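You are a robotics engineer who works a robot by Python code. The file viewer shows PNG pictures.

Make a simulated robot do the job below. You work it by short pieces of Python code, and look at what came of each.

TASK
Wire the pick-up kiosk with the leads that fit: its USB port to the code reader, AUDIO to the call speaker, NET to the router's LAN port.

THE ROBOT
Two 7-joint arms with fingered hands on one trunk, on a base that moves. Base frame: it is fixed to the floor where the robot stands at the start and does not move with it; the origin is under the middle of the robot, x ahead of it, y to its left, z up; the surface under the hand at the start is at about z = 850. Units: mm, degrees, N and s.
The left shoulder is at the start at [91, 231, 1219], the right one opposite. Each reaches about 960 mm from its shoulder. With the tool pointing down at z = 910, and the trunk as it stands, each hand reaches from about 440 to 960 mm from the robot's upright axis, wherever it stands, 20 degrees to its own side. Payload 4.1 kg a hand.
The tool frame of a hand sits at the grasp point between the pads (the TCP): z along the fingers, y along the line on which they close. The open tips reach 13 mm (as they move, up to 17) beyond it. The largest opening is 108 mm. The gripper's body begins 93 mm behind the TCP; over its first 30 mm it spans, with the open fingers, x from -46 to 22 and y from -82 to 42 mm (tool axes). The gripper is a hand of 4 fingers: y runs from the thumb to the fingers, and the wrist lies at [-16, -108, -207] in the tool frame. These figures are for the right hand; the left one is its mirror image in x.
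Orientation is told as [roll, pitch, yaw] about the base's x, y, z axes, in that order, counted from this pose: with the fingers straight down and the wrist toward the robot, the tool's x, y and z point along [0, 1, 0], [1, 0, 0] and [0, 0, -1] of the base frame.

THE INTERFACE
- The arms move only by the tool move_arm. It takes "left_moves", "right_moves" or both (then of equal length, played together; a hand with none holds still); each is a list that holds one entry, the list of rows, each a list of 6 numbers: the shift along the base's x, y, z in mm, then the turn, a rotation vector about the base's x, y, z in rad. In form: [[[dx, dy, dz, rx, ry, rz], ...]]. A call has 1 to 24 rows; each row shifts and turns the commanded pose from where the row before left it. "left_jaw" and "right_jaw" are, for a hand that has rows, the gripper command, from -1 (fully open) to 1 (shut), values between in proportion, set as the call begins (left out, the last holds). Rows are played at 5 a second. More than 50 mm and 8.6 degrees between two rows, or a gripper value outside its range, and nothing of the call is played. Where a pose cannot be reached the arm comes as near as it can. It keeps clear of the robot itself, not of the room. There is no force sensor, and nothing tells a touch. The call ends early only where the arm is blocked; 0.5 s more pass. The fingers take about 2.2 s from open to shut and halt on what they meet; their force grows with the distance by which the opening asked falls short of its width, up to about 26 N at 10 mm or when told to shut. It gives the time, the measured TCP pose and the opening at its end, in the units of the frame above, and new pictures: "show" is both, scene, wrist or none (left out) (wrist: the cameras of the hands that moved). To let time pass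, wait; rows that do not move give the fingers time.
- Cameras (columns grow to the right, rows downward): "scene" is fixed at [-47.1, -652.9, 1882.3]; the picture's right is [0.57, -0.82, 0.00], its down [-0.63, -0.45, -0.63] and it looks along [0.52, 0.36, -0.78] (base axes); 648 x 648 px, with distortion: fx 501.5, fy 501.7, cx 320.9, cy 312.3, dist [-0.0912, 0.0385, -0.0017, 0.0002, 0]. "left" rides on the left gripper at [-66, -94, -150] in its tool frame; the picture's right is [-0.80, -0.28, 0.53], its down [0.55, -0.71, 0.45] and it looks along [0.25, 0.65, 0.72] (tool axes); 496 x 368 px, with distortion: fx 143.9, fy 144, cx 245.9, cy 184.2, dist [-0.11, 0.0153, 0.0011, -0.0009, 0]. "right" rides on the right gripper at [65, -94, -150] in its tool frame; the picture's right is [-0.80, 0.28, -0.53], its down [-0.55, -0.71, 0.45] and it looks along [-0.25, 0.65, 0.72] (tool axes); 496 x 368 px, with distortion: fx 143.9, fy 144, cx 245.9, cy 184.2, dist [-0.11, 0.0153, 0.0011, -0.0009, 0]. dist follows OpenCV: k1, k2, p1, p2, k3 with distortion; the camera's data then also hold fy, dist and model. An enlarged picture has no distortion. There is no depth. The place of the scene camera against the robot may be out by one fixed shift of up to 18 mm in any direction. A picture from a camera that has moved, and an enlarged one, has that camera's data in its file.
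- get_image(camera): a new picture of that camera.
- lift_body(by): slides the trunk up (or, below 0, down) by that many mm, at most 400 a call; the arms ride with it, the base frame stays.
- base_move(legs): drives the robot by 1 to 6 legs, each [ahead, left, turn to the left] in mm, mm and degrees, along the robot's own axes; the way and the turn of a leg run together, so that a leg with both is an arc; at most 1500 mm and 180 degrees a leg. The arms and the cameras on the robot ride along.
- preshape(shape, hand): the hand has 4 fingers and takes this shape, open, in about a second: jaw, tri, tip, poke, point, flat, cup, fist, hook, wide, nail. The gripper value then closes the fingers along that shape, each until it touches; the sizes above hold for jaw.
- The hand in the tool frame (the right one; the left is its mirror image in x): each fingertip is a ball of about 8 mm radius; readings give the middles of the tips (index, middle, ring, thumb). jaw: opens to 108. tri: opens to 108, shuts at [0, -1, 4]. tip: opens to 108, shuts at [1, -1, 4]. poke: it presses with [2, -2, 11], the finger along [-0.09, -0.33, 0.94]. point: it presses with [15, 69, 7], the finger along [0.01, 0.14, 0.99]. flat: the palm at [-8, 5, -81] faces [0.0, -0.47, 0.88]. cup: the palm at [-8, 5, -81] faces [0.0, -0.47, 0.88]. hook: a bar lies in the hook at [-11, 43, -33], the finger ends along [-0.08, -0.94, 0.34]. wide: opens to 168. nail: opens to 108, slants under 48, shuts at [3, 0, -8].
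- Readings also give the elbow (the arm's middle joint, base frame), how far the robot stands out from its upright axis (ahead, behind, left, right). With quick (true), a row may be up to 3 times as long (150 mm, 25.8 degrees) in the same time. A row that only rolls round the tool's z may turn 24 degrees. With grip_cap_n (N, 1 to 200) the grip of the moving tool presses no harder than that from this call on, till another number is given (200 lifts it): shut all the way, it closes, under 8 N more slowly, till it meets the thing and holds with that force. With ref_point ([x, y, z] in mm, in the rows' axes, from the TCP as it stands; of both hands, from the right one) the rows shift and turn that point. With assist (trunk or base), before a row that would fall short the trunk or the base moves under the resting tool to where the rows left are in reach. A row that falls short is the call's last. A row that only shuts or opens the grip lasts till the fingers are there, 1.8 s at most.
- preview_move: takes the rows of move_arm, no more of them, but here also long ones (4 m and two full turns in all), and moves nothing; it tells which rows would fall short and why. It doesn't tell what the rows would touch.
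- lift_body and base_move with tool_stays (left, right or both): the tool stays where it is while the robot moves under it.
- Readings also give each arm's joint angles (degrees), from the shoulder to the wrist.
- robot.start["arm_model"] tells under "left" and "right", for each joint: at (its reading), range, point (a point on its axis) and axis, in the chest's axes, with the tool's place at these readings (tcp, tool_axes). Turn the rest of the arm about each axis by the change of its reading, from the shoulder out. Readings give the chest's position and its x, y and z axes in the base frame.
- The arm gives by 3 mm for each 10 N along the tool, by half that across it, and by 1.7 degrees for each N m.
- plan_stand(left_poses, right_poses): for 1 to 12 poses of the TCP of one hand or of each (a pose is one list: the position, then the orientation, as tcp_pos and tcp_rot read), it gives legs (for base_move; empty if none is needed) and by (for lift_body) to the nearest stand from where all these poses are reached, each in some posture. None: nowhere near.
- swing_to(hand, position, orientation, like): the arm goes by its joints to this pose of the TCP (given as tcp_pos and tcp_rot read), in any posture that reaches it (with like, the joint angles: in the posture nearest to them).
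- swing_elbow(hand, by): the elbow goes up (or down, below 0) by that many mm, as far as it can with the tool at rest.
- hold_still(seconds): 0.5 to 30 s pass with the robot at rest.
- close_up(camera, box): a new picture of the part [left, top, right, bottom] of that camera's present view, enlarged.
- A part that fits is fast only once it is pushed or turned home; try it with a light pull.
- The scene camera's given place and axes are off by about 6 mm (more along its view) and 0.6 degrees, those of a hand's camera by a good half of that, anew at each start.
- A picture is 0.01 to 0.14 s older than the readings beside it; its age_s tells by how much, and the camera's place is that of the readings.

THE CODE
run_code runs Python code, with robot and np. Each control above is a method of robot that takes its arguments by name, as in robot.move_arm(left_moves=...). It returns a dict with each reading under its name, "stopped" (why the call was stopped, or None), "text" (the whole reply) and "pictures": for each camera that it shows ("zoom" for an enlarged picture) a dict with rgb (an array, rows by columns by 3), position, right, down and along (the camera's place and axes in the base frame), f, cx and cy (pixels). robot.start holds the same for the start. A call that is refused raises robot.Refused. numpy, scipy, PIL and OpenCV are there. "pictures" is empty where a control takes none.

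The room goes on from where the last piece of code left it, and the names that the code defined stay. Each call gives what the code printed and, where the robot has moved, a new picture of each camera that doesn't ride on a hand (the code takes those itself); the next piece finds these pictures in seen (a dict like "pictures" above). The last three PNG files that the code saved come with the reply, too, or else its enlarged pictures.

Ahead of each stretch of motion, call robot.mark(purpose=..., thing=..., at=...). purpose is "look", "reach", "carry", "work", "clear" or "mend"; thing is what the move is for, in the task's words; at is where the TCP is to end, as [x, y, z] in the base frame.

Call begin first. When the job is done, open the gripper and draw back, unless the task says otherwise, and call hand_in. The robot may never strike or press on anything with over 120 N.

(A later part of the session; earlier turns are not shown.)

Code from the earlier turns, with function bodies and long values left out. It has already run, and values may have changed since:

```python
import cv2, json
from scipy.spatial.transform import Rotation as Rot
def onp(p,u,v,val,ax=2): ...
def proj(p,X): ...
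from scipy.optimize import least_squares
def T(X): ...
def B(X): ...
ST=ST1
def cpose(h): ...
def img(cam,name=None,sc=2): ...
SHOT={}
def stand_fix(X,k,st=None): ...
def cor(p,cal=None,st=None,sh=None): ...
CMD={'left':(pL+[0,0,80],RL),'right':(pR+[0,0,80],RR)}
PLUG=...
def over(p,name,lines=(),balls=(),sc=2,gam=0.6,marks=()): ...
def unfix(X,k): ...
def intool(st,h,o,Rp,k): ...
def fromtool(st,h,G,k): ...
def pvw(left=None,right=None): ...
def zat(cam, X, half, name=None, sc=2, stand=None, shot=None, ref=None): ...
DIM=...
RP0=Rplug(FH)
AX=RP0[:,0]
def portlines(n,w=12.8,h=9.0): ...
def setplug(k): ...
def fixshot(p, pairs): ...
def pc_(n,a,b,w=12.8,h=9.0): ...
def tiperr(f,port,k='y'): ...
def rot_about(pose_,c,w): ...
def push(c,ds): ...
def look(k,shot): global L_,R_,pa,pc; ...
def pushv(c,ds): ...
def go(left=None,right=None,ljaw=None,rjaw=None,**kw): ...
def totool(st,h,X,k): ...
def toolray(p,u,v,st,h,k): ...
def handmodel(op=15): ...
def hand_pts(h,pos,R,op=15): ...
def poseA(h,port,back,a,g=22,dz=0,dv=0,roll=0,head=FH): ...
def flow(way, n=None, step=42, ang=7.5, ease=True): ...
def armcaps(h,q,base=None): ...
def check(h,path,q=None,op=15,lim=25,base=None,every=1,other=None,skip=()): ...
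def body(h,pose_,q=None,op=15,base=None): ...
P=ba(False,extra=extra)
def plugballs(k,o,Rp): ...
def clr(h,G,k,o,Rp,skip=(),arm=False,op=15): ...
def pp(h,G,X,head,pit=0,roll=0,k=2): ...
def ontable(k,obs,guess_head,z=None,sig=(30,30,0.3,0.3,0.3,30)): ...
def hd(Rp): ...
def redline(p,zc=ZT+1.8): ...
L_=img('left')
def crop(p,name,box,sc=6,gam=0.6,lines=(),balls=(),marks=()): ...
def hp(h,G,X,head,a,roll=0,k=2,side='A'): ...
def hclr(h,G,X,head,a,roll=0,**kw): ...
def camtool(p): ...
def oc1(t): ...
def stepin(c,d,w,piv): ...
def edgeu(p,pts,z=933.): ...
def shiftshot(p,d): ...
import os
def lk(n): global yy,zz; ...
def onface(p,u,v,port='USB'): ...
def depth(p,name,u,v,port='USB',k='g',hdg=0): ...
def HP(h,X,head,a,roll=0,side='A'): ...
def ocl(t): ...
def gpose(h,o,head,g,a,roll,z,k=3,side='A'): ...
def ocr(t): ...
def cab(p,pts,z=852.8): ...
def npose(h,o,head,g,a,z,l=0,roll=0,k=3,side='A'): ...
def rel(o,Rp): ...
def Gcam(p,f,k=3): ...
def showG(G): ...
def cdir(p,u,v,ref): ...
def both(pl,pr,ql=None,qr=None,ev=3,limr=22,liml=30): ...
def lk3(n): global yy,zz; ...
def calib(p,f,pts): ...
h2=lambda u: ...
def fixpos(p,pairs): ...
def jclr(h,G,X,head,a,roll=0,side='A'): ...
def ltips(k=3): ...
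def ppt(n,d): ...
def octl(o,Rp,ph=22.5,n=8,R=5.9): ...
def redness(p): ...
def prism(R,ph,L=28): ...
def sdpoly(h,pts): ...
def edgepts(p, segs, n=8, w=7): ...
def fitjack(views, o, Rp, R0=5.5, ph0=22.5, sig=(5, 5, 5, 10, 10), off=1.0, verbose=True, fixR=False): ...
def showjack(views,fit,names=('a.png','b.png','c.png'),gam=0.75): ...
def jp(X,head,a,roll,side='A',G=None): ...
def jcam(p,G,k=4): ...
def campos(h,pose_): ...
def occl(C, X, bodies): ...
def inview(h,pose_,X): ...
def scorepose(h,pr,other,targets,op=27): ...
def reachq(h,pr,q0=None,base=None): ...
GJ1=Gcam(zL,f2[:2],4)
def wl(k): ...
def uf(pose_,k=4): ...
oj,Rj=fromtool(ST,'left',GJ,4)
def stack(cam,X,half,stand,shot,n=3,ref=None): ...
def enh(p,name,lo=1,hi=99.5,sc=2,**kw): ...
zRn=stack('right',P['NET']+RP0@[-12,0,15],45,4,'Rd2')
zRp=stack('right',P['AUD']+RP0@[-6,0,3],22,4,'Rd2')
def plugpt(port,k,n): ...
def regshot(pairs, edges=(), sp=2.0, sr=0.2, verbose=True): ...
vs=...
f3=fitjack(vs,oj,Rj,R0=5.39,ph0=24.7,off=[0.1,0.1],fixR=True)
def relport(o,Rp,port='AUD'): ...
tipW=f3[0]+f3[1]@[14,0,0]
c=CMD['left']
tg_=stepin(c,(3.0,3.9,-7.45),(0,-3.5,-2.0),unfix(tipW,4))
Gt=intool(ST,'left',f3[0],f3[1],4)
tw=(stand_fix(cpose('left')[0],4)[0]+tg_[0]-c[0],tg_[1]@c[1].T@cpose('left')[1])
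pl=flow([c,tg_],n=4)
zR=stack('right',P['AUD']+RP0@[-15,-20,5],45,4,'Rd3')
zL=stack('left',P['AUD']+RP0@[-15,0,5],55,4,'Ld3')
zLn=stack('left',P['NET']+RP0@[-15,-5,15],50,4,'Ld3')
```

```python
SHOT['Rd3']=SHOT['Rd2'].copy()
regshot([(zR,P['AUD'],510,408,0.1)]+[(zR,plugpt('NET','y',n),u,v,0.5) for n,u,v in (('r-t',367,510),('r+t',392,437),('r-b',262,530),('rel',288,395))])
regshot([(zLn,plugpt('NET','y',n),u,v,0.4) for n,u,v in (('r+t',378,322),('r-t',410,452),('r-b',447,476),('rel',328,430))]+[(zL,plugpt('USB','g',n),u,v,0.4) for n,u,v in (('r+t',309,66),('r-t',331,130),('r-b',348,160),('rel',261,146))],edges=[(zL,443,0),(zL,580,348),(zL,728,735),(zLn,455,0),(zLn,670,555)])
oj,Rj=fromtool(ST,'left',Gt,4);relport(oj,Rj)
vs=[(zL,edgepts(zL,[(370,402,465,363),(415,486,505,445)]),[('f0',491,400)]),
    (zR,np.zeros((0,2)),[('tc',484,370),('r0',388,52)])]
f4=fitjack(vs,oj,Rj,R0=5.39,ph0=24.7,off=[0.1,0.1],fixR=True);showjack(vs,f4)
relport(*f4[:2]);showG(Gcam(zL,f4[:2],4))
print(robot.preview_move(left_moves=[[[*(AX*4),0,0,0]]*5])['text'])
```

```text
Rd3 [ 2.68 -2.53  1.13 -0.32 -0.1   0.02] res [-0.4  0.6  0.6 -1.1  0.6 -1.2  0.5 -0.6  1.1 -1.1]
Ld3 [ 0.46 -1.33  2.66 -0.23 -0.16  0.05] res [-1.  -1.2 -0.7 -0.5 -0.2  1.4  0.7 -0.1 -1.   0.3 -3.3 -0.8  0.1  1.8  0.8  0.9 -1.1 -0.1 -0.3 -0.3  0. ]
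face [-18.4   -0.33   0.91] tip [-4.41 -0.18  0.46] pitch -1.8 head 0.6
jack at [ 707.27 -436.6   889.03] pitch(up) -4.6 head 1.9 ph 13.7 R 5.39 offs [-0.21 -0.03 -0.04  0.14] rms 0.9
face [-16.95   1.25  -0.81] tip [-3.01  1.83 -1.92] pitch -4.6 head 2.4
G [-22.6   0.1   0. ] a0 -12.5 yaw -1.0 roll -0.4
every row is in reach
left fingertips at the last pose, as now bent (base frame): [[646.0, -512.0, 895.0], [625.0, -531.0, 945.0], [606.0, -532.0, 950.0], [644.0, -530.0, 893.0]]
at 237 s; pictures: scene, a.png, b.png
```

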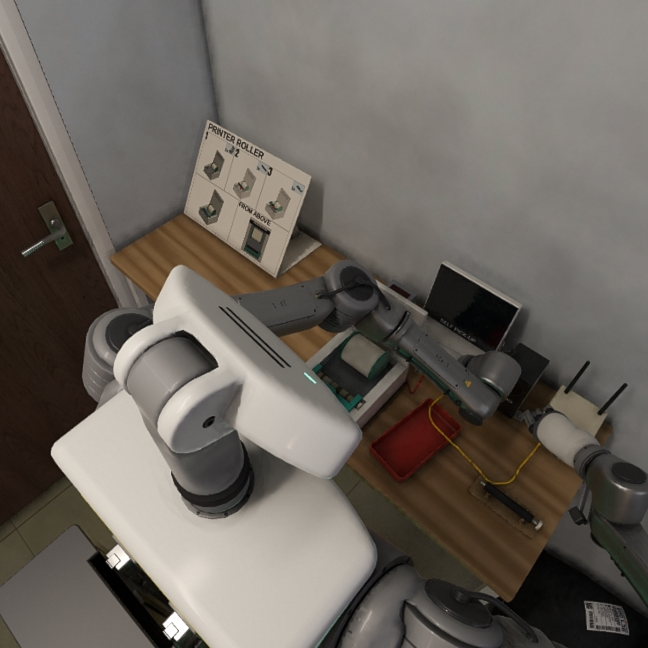

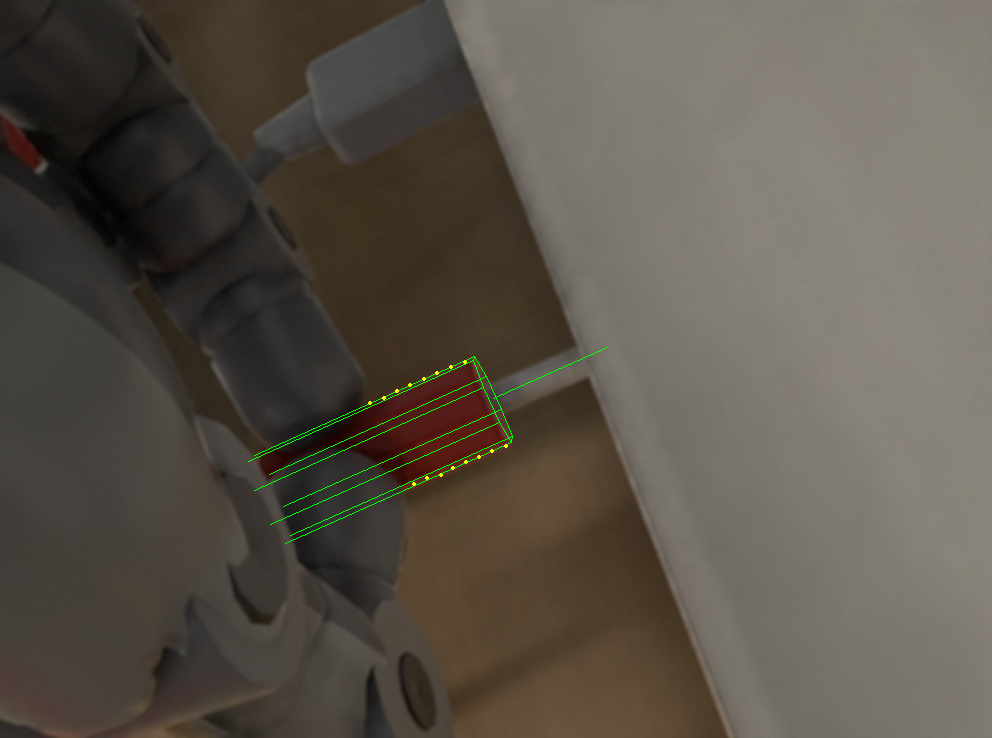

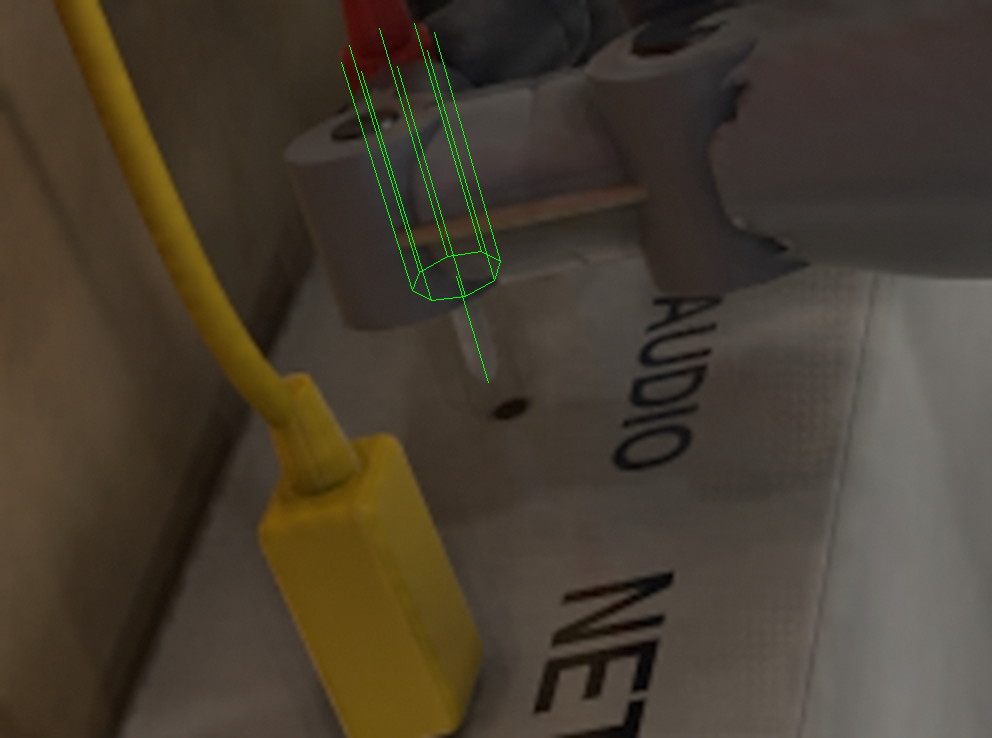

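```python
tipW=f4[0]+f4[1]@[14,0,0]
c=CMD['left'];tg_=stepin(c,(1.5,-1.2,1.7),(0,-0.5,-1.0),unfix(tipW,4))
robot.mark(purpose='work',thing='audio jack into the kiosk AUDIO port',at=[float(x) for x in tg_[0]+AX*15.5])
r=go(left=flow([c,tg_],n=2))
def shots(n):
    global zR,zL,zLn
    look(4,n)
    zR=stack('right',P['AUD']+RP0@[-15,-20,5],45,4,'R'+n);zL=stack('left',P['AUD']+RP0@[-15,0,5],55,4,'L'+n);zLn=stack('left',P['NET']+RP0@[-15,-5,15],50,4,'L'+n)
    enh(zR,'a.png');enh(zL,'b.png',gam=0.75);enh(zLn,'c.png')
shots('d4')
```

```text
err left [-1.03  0.06  1.57] [-0.11 -0.02  0.53]
t=238.4 stopped=None base=[-19.3, -483.9, -6.3] chestz=1335.0
 left: T=[ 684.56 -433.72  887.7 ] rot=[-8.6, -10.7, 84.1] w=4.2 nail q=[74.5, 6.6, -100.1, 67.1, 66.6, -106.8, 173.9] el=[ 487. -310. 1221.] tips=[-3.5, 8.8, -7.9],[-1.8, -8.9, -8.9]
 right: T=[ 676.81 -709.87  964.7 ] rot=[-39.8, -11.9, 82.4] w=27.2 nail q=[38.1, 67.9, -71.0, 99.4, -20.0, 8.6, 37.2] el=[  304. -1041.  1228.] tips=[1.0, 21.0, -7.7],[-0.8, -21.5, -9.2]
 >> ["left joints allow a turn about the tool's z of: [260.0, -10.0]"]
at 238 s; pictures: scene, a.png, b.png, c.png
```

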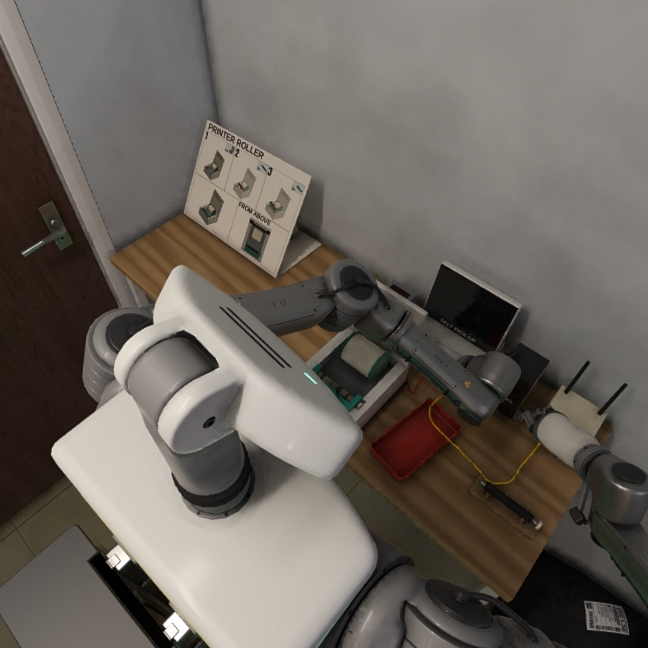

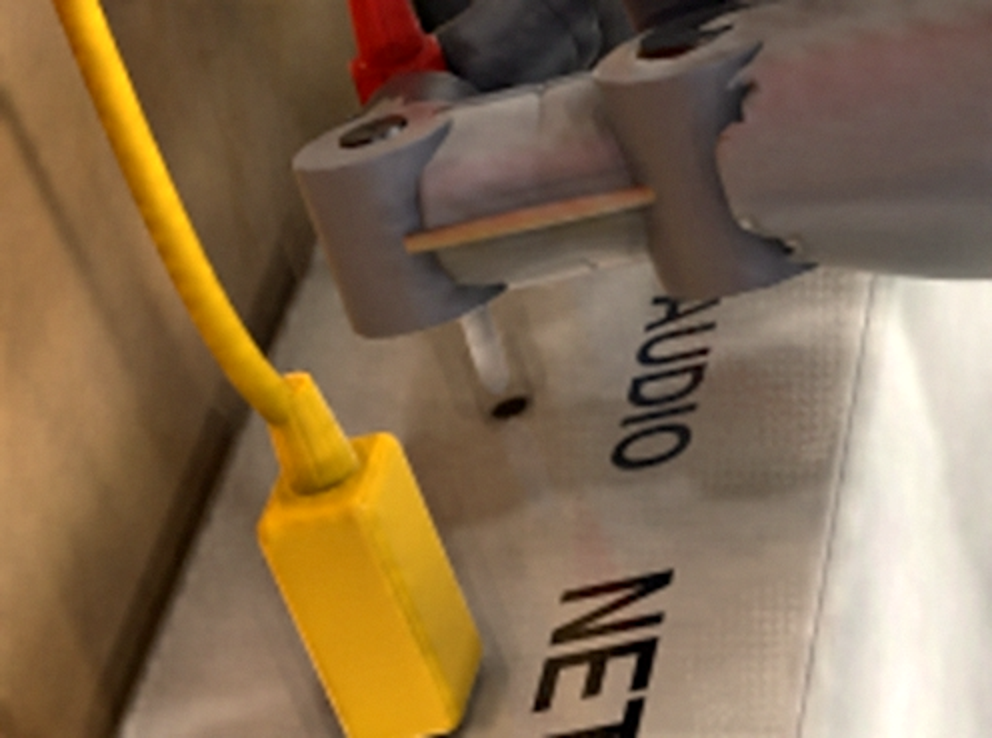

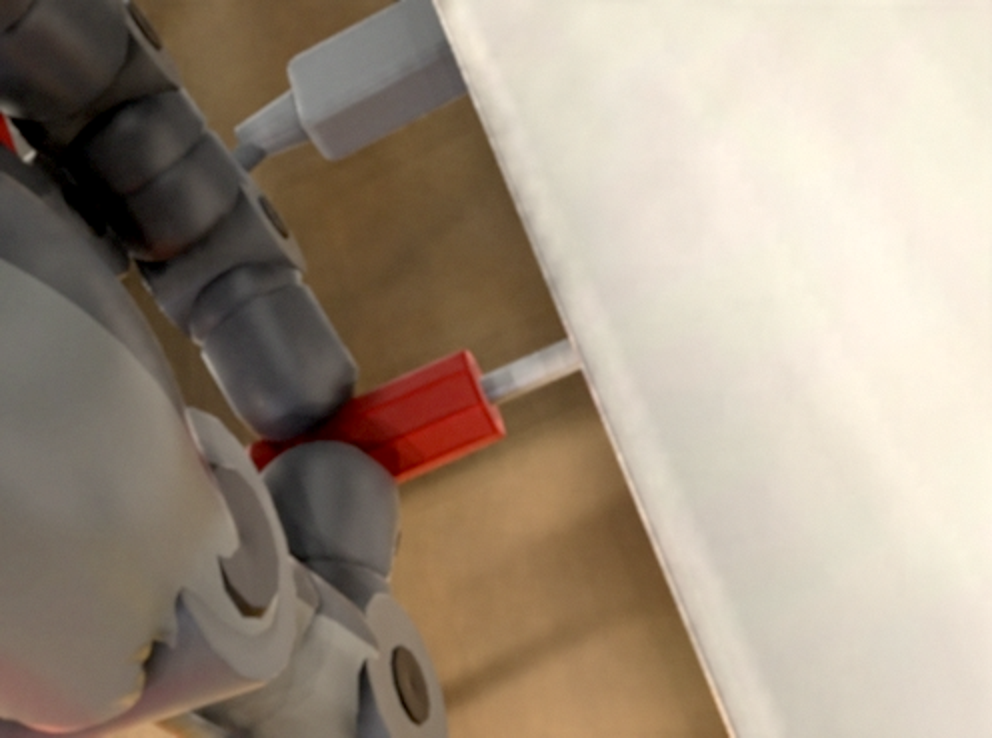

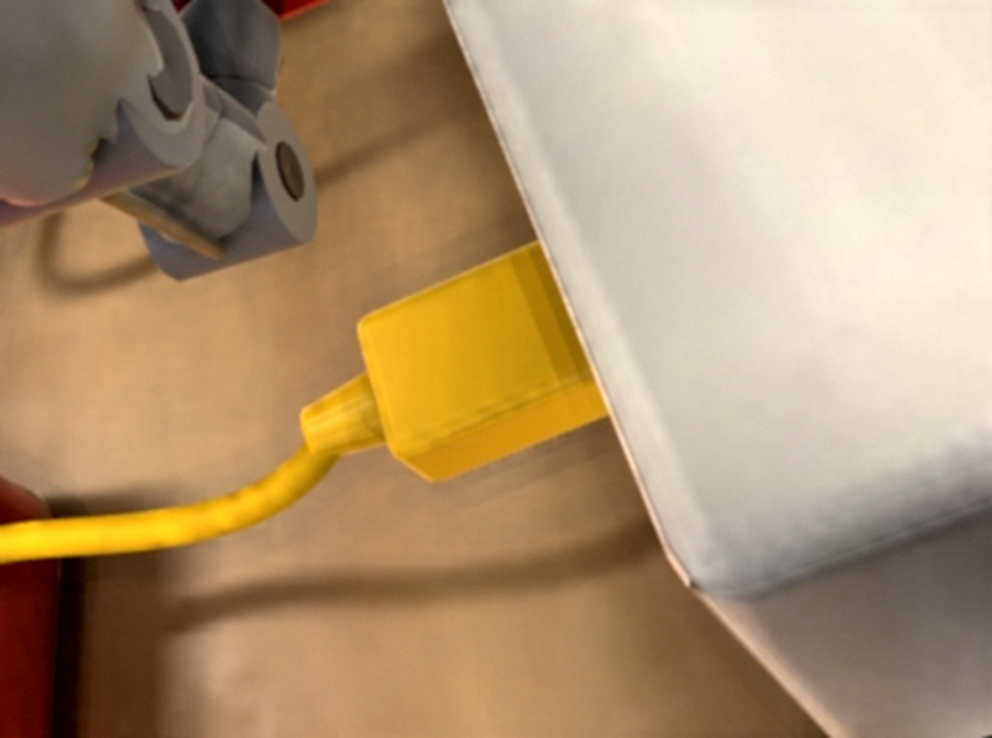

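```python
regshot([(zR,P['AUD'],509,406,0.1)]+[(zR,plugpt('NET','y',n),u,v,0.5) for n,u,v in (('r-t',366,508),('r+t',391,435),('r-b',261,528),('rel',287,393))])
regshot([(zLn,plugpt('NET','y',n),u,v,0.4) for n,u,v in (('r+t',361,323),('r-t',394,453),('r-b',431,478),('rel',311,432))]+[(zL,plugpt('USB','g',n),u,v,0.4) for n,u,v in (('r+t',290,64),('r-t',312,127),('r-b',330,156),('rel',243,143))],edges=[(zL,433,0),(zL,570,338),(zL,729,735),(zLn,443,0),(zLn,663,545)])
vs=[(zL,edgepts(zL,[(362,393,458,354),(408,477,498,437)]),[('f0',485,391)]),
    (zR,np.zeros((0,2)),[('tc',494,379),('r0',396,63)])]
f5=fitjack(vs,*f4[:2],R0=5.39,ph0=24.7,off=[0.1,0.1],fixR=True)
relport(*f5[:2]);showG(Gcam(zL,f5[:2],4))
crop(zR,'a.png',(420,300,600,460),sc=10,gam=0.6,marks=[P['AUD'],P['AUD']-AX*3,P['AUD']-AX*6,P['AUD']-AX*9]);os.remove('_t.png')
```

```text
Rd4 [ 2.75 -2.42  1.17 -0.34 -0.1   0.02] res [-0.4  0.6  0.6 -1.1  0.6 -1.2  0.5 -0.6  1.1 -1.1]
Ld4 [ 1.72 -0.95  2.89 -0.2  -0.08  0.02] res [-0.8 -1.2 -0.4 -0.6 -0.2  1.3  0.8 -0.1 -0.7  0.  -2.8 -0.6  0.1  2.4  0.6  1.1 -0.8 -0.2 -0.2 -0.3  0.2]
jack at [ 708.61 -437.07  889.9 ] pitch(up) -4.0 head 1.1 ph 14.3 R 5.39 offs [-0.2  -0.03 -0.03  0.13] rms 1.2
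face [-15.61   0.79   0.07] tip [-1.65  1.17 -0.9 ] pitch -4.0 head 1.6
G [-23.4   0.1   1.9] a0 -12.5 yaw -1.2 roll -0.3
at 238 s; pictures: a.png
```

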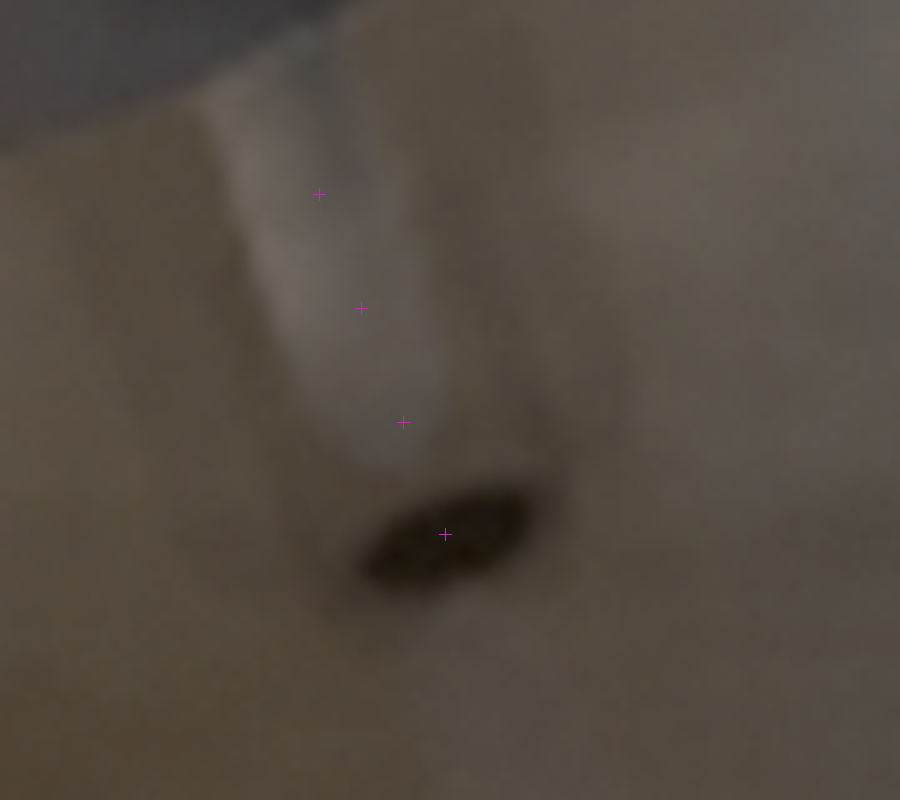

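```python
c=CMD['left']
r=go(left=pushv(c,[(0.8,-0.7,0.8),(2.5,-0.7,0.8),(4.5,-0.7,0.7),(7,-0.6,0.6)]))
shots('d5')
```

```text
err left [-0.6  -1.47  1.37] [-0.11 -0.02  0.63]
t=239.7 stopped=None base=[-19.4, -483.9, -6.3] chestz=1332.8
 left: T=[ 691.99 -435.91  888.1 ] rot=[-8.6, -10.7, 84.2] w=4.2 nail q=[74.5, 5.7, -100.2, 64.6, 66.4, -106.2, 172.4] el=[ 487. -316. 1217.] tips=[-3.5, 8.8, -7.9],[-1.8, -8.9, -8.9]
 right: T=[ 676.52 -710.01  964.9 ] rot=[-39.8, -11.9, 82.4] w=27.2 nail q=[38.1, 67.8, -71.0, 99.3, -20.0, 8.6, 37.2] el=[  304. -1041.  1228.] tips=[1.0, 21.0, -7.7],[-0.8, -21.5, -9.2]
 >> ["left joints allow a turn about the tool's z of: [250.0, -10.0]"]
at 240 s; pictures: scene, a.png, b.png, c.png
```

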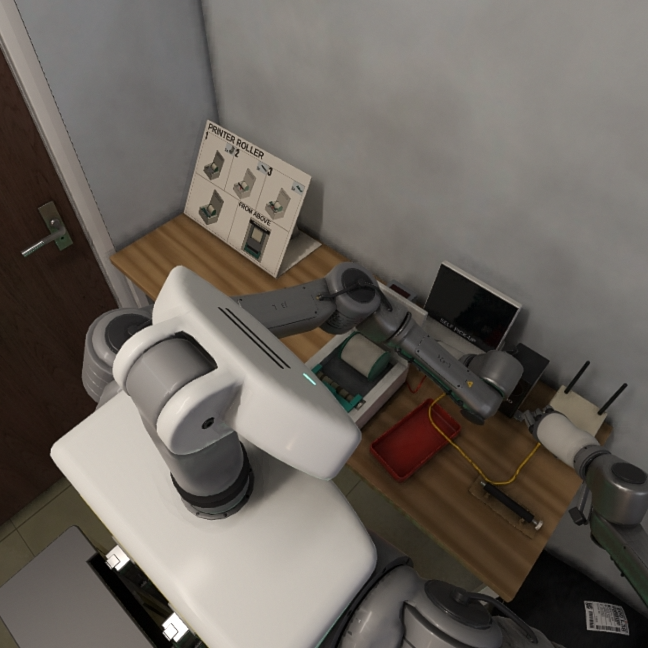

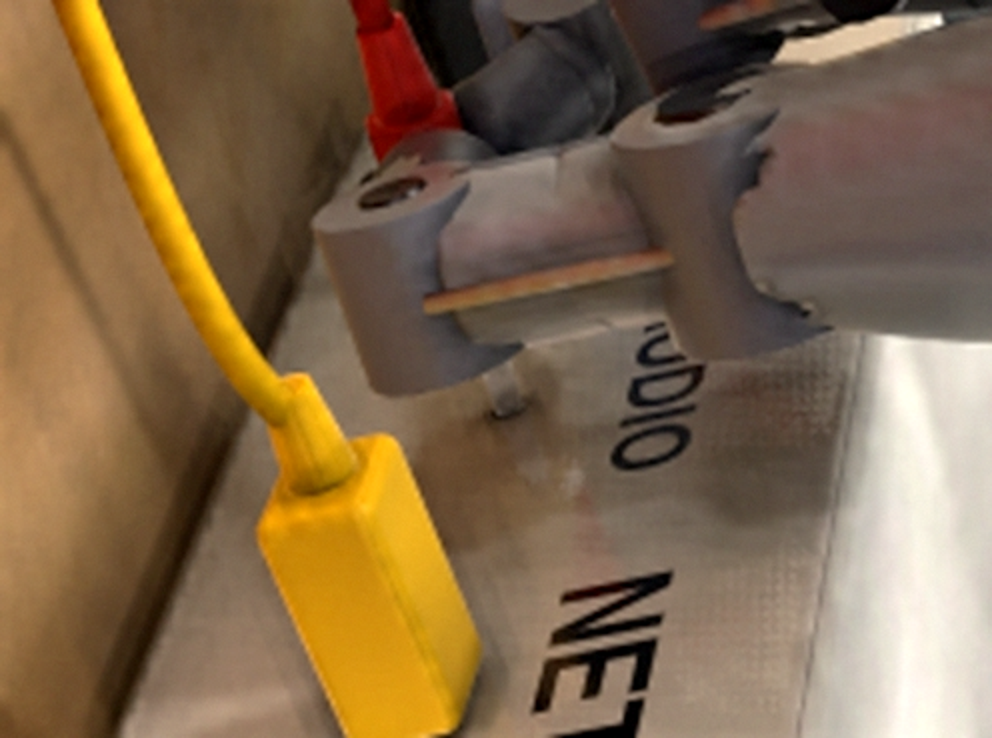

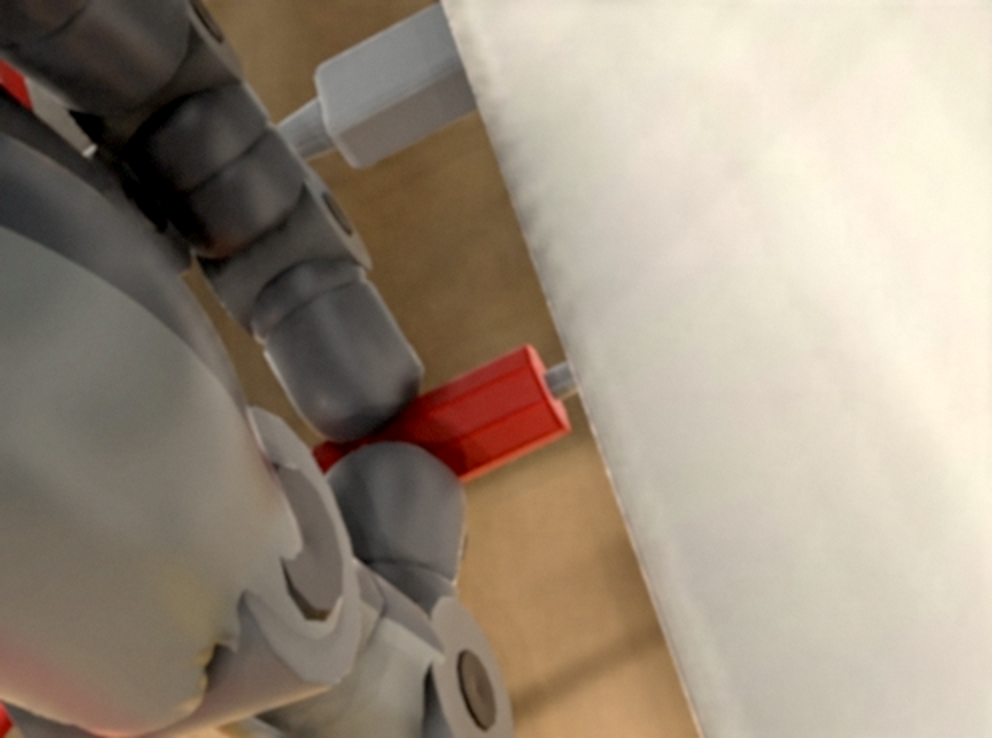

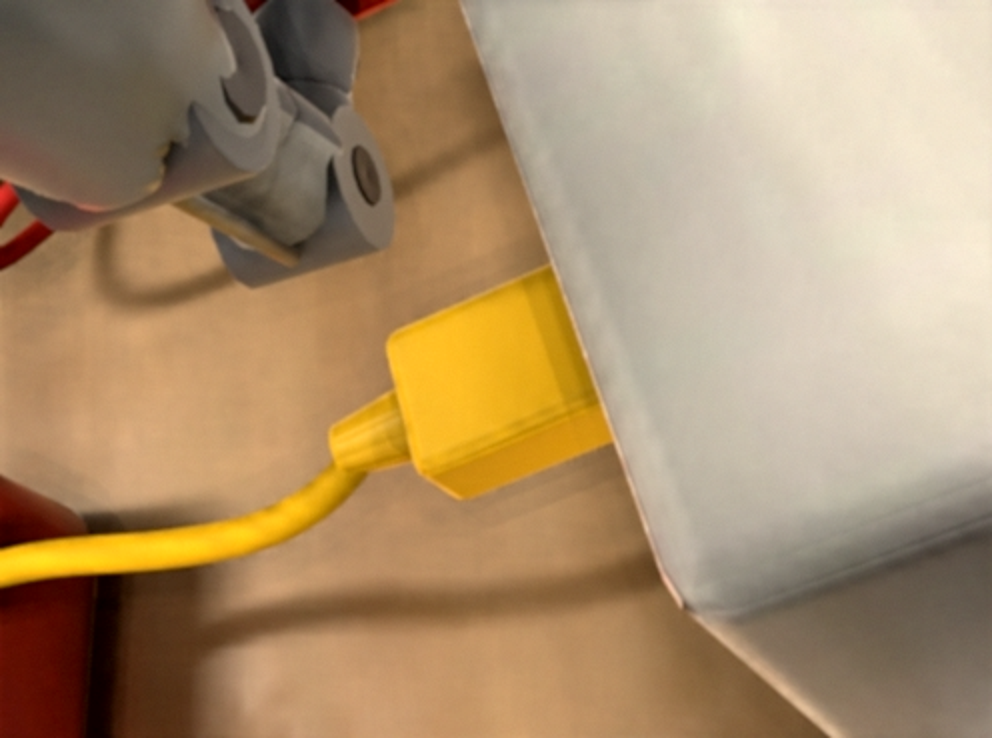

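```python
c=CMD['left']
r=go(left=pushv(c,[(2.5,0.2,-0.4),(5,0.4,-0.8),(7.5,0.5,-1.1),(9.5,0.5,-1.2),(11.5,0.5,-1.2),(11.5,0.5,-1.2)]))
shots('d6')
```

```text
err left [-2.05 -2.41 -0.93] [-0.12 -0.12  0.61]
t=241.4 stopped=None base=[-19.4, -483.9, -6.3] chestz=1333.5
 left: T=[ 702.04 -436.45  884.6 ] rot=[-8.7, -10.7, 84.2] w=4.6 nail q=[74.5, 4.2, -100.6, 60.2, 66.1, -104.8, 169.7] el=[ 480. -323. 1216.] tips=[-2.5, 9.4, -9.2],[-1.8, -8.9, -8.9]
 right: T=[ 674.96 -710.41  966.1 ] rot=[-39.9, -11.9, 82.4] w=27.2 nail q=[38.2, 67.8, -71.1, 99.2, -20.0, 8.7, 37.2] el=[  307. -1045.  1229.] tips=[1.0, 21.0, -7.7],[-0.8, -21.5, -9.2]
 >> ["left joints allow a turn about the tool's z of: [240.0, -30.0]"]
at 241 s; pictures: scene, a.png, b.png, c.png
```

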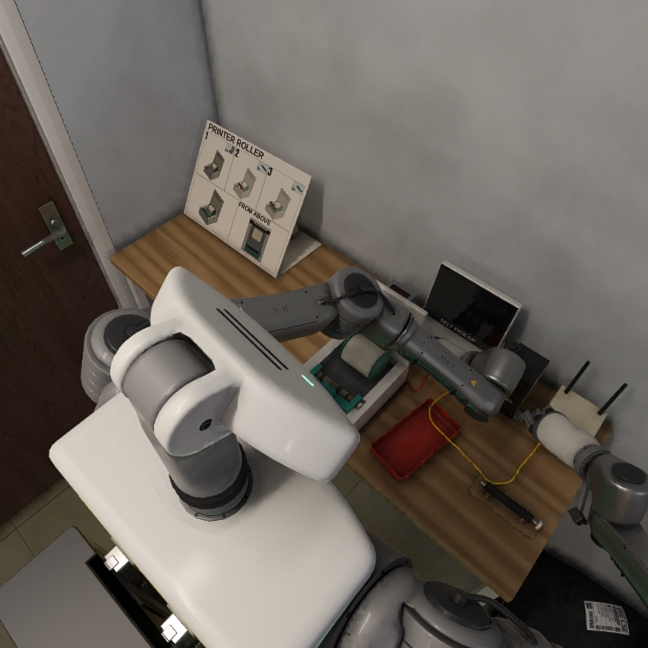

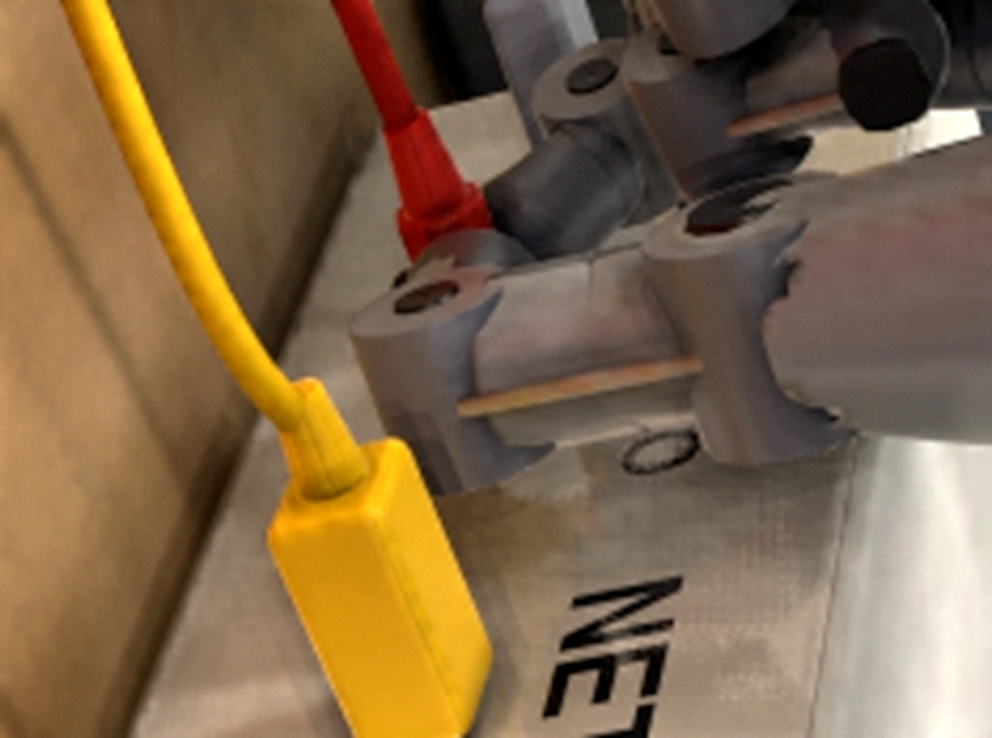

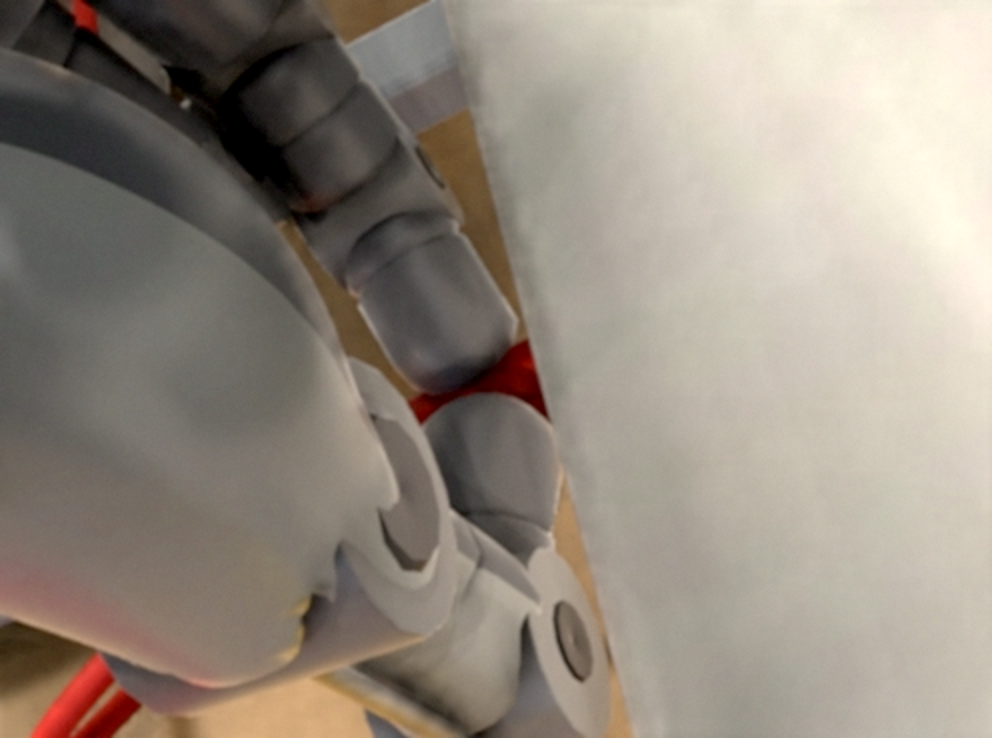

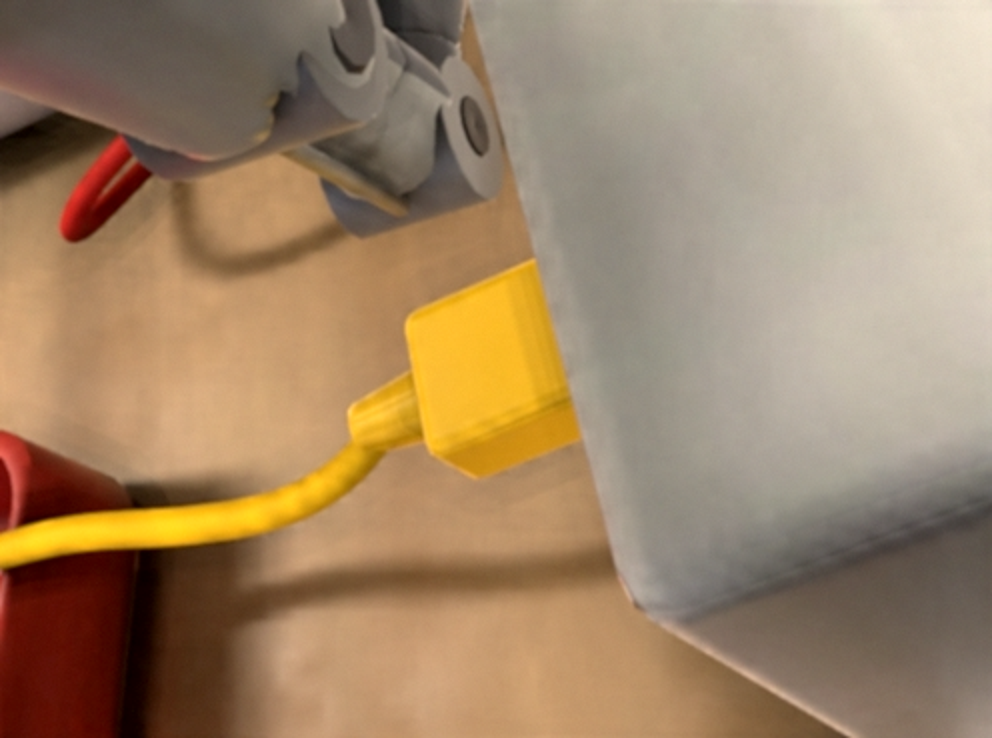

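```python
NP=(('r-t',366,508),('r+t',391,435),('r-b',261,528),('rel',287,393))
zRd6=zR
def regR(z,dx,dy): regshot([(z,P['AUD'],509+dx,406+dy,0.15)]+[(z,plugpt('NET','y',n),u+dx,v+dy,0.5) for n,u,v in NP],verbose=False)
regR(zR,10,7)
print(depth(zR,'rel',405,120,'AUD','r'),depth(zR,'r0',442,207,'AUD','r'))
crop(zR,'a.png',(330,60,560,300),sc=8,gam=0.6,lines=octl(P['AUD'],RP0,14,8,5.39)+[(P['AUD']-AX*28,P['AUD']-AX*38)]);os.remove('_t.png')
```

```text
[ 0.55 -0.45] [1.27 0.08]
at 241 s; pictures: a.png
```

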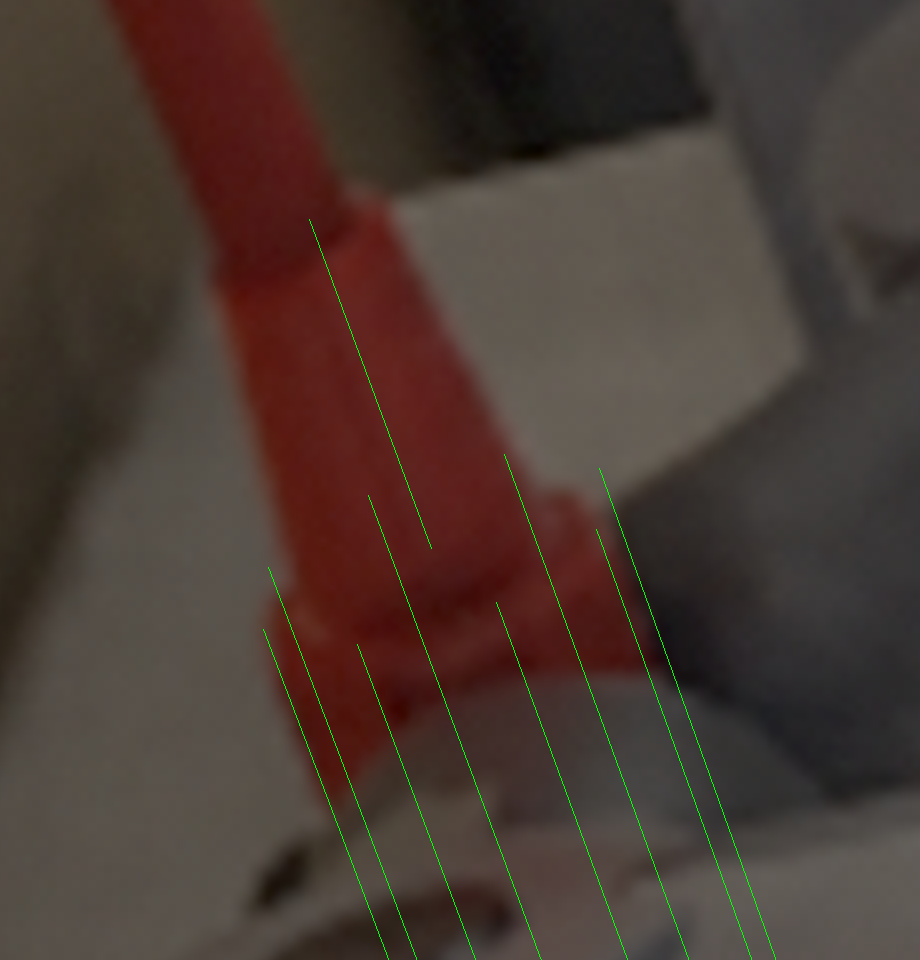

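```python
cH=CMD['left']
robot.mark(purpose='work',thing='audio jack in the kiosk AUDIO port: light pull',at=[float(x) for x in cH[0]-AX*5])
r=go(left=pushv(cH,[(-2.5,0,0.3),(-5.2,0,0.4),(-5.2,0,0.4)]))
look(4,'d7');zR=stack('right',P['AUD']+RP0@[-15,-20,5],45,4,'Rd7');enh(zR,'a.png')
def match(z0,z1,box):
    # shift (2x px) of the patch box of z0 in z1
    x0,y0,x1,y1=[b//2 for b in box];a=cv2.resize(z0['rgb'][y0:y1,x0:x1].astype('float32'),None,fx=4,fy=4,interpolation=cv2.INTER_CUBIC)
    m=14;X0,Y0=max(0,x0-m),max(0,y0-m);b=cv2.resize(z1['rgb'][Y0:y1+m,X0:x1+m].astype('float32'),None,fx=4,fy=4,interpolation=cv2.INTER_CUBIC)
    R=cv2.matchTemplate(b,a,cv2.TM_CCOEFF_NORMED);_,mx,_,l=cv2.minMaxLoc(R);return np.array([l[0]/2+2*(X0-x0),l[1]/2+2*(Y0-y0)]),round(mx,3)
print('NET',match(zRd6,zR,(260,420,400,600)),'letters',match(zRd6,zR,(540,570,690,700)),'jack',match(zRd6,zR,(375,100,470,215)),'thumb',match(zRd6,zR,(380,270,560,420)))
```

```text
err left [ 2.77 -1.09 -0.33] [-0.14 -0.21  0.69]
t=242.5 stopped=None base=[-19.2, -484.0, -6.4] chestz=1333.2
 left: T=[ 701.66 -435.09  885.6 ] rot=[-8.8, -10.7, 84.3] w=4.6 nail q=[74.5, 5.0, -100.3, 62.0, 65.9, -105.3, 170.7] el=[ 484. -320. 1215.] tips=[-2.5, 9.4, -9.2],[-2.4, -9.7, -9.3]
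 right: T=[ 676.75 -710.18  964.4 ] rot=[-39.7, -11.8, 82.3] w=27.2 nail q=[38.0, 67.9, -71.0, 99.5, -20.1, 8.6, 37.2] el=[  304. -1045.  1224.] tips=[1.0, 21.0, -7.7],[-0.8, -21.5, -9.2]
 >> ["left joints allow a turn about the tool's z of: [250.0, -30.0]"]
NET (array([-9. , 10.5]), 0.982) letters (array([-8.5, 11. ]), 0.977) jack (array([ 1., 10.]), 0.971) thumb (array([-3.5,  1.5]), 0.982)
at 242 s; pictures: scene, a.png
```

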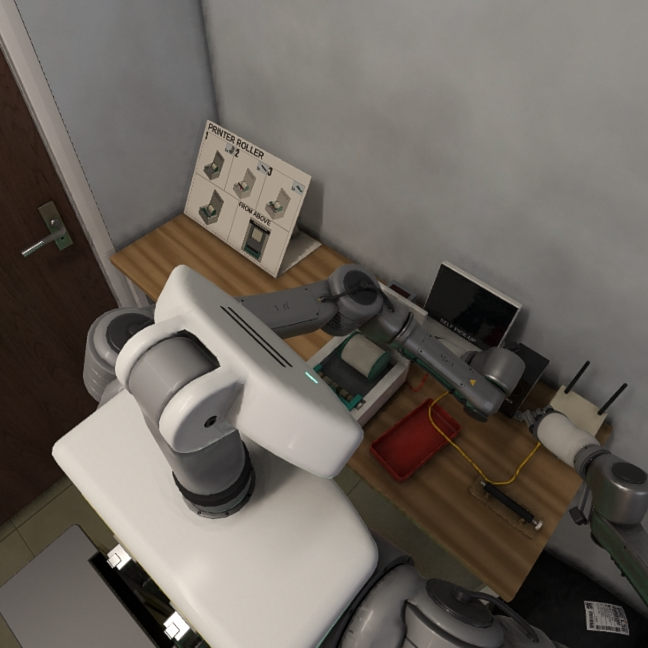

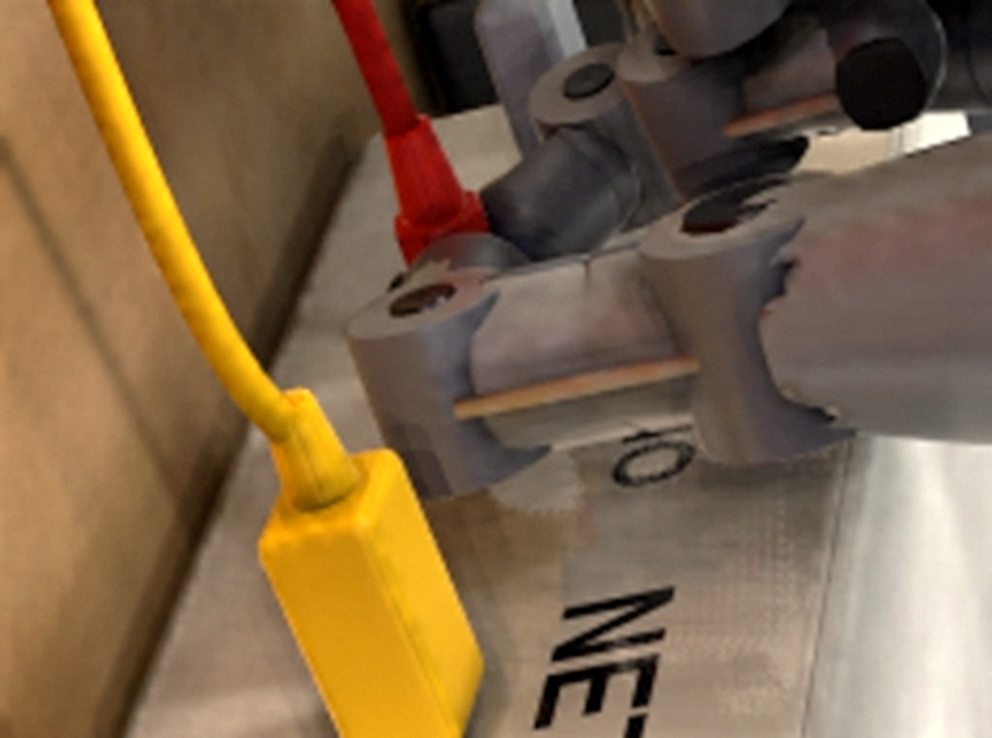

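```python
S_=img('scene');q=cor(S_);print(T(onp(q,327,325,856)),T(onp(q,272,293,856)))
zz=zat('left',B([660,-190,856]),90,None,stand=4,shot='Ld7');enh(zz,'a.png')
over(L_,'b.png')
zS=zat('scene',B([660,-190,856]),100,None);over(zS,'c.png',sc=1.5,gam=0.8)
```

```text
[ 643.11 -152.71  856.  ] [625.29  31.45 856.  ]
at 242 s; pictures: a.png, b.png, c.png
```

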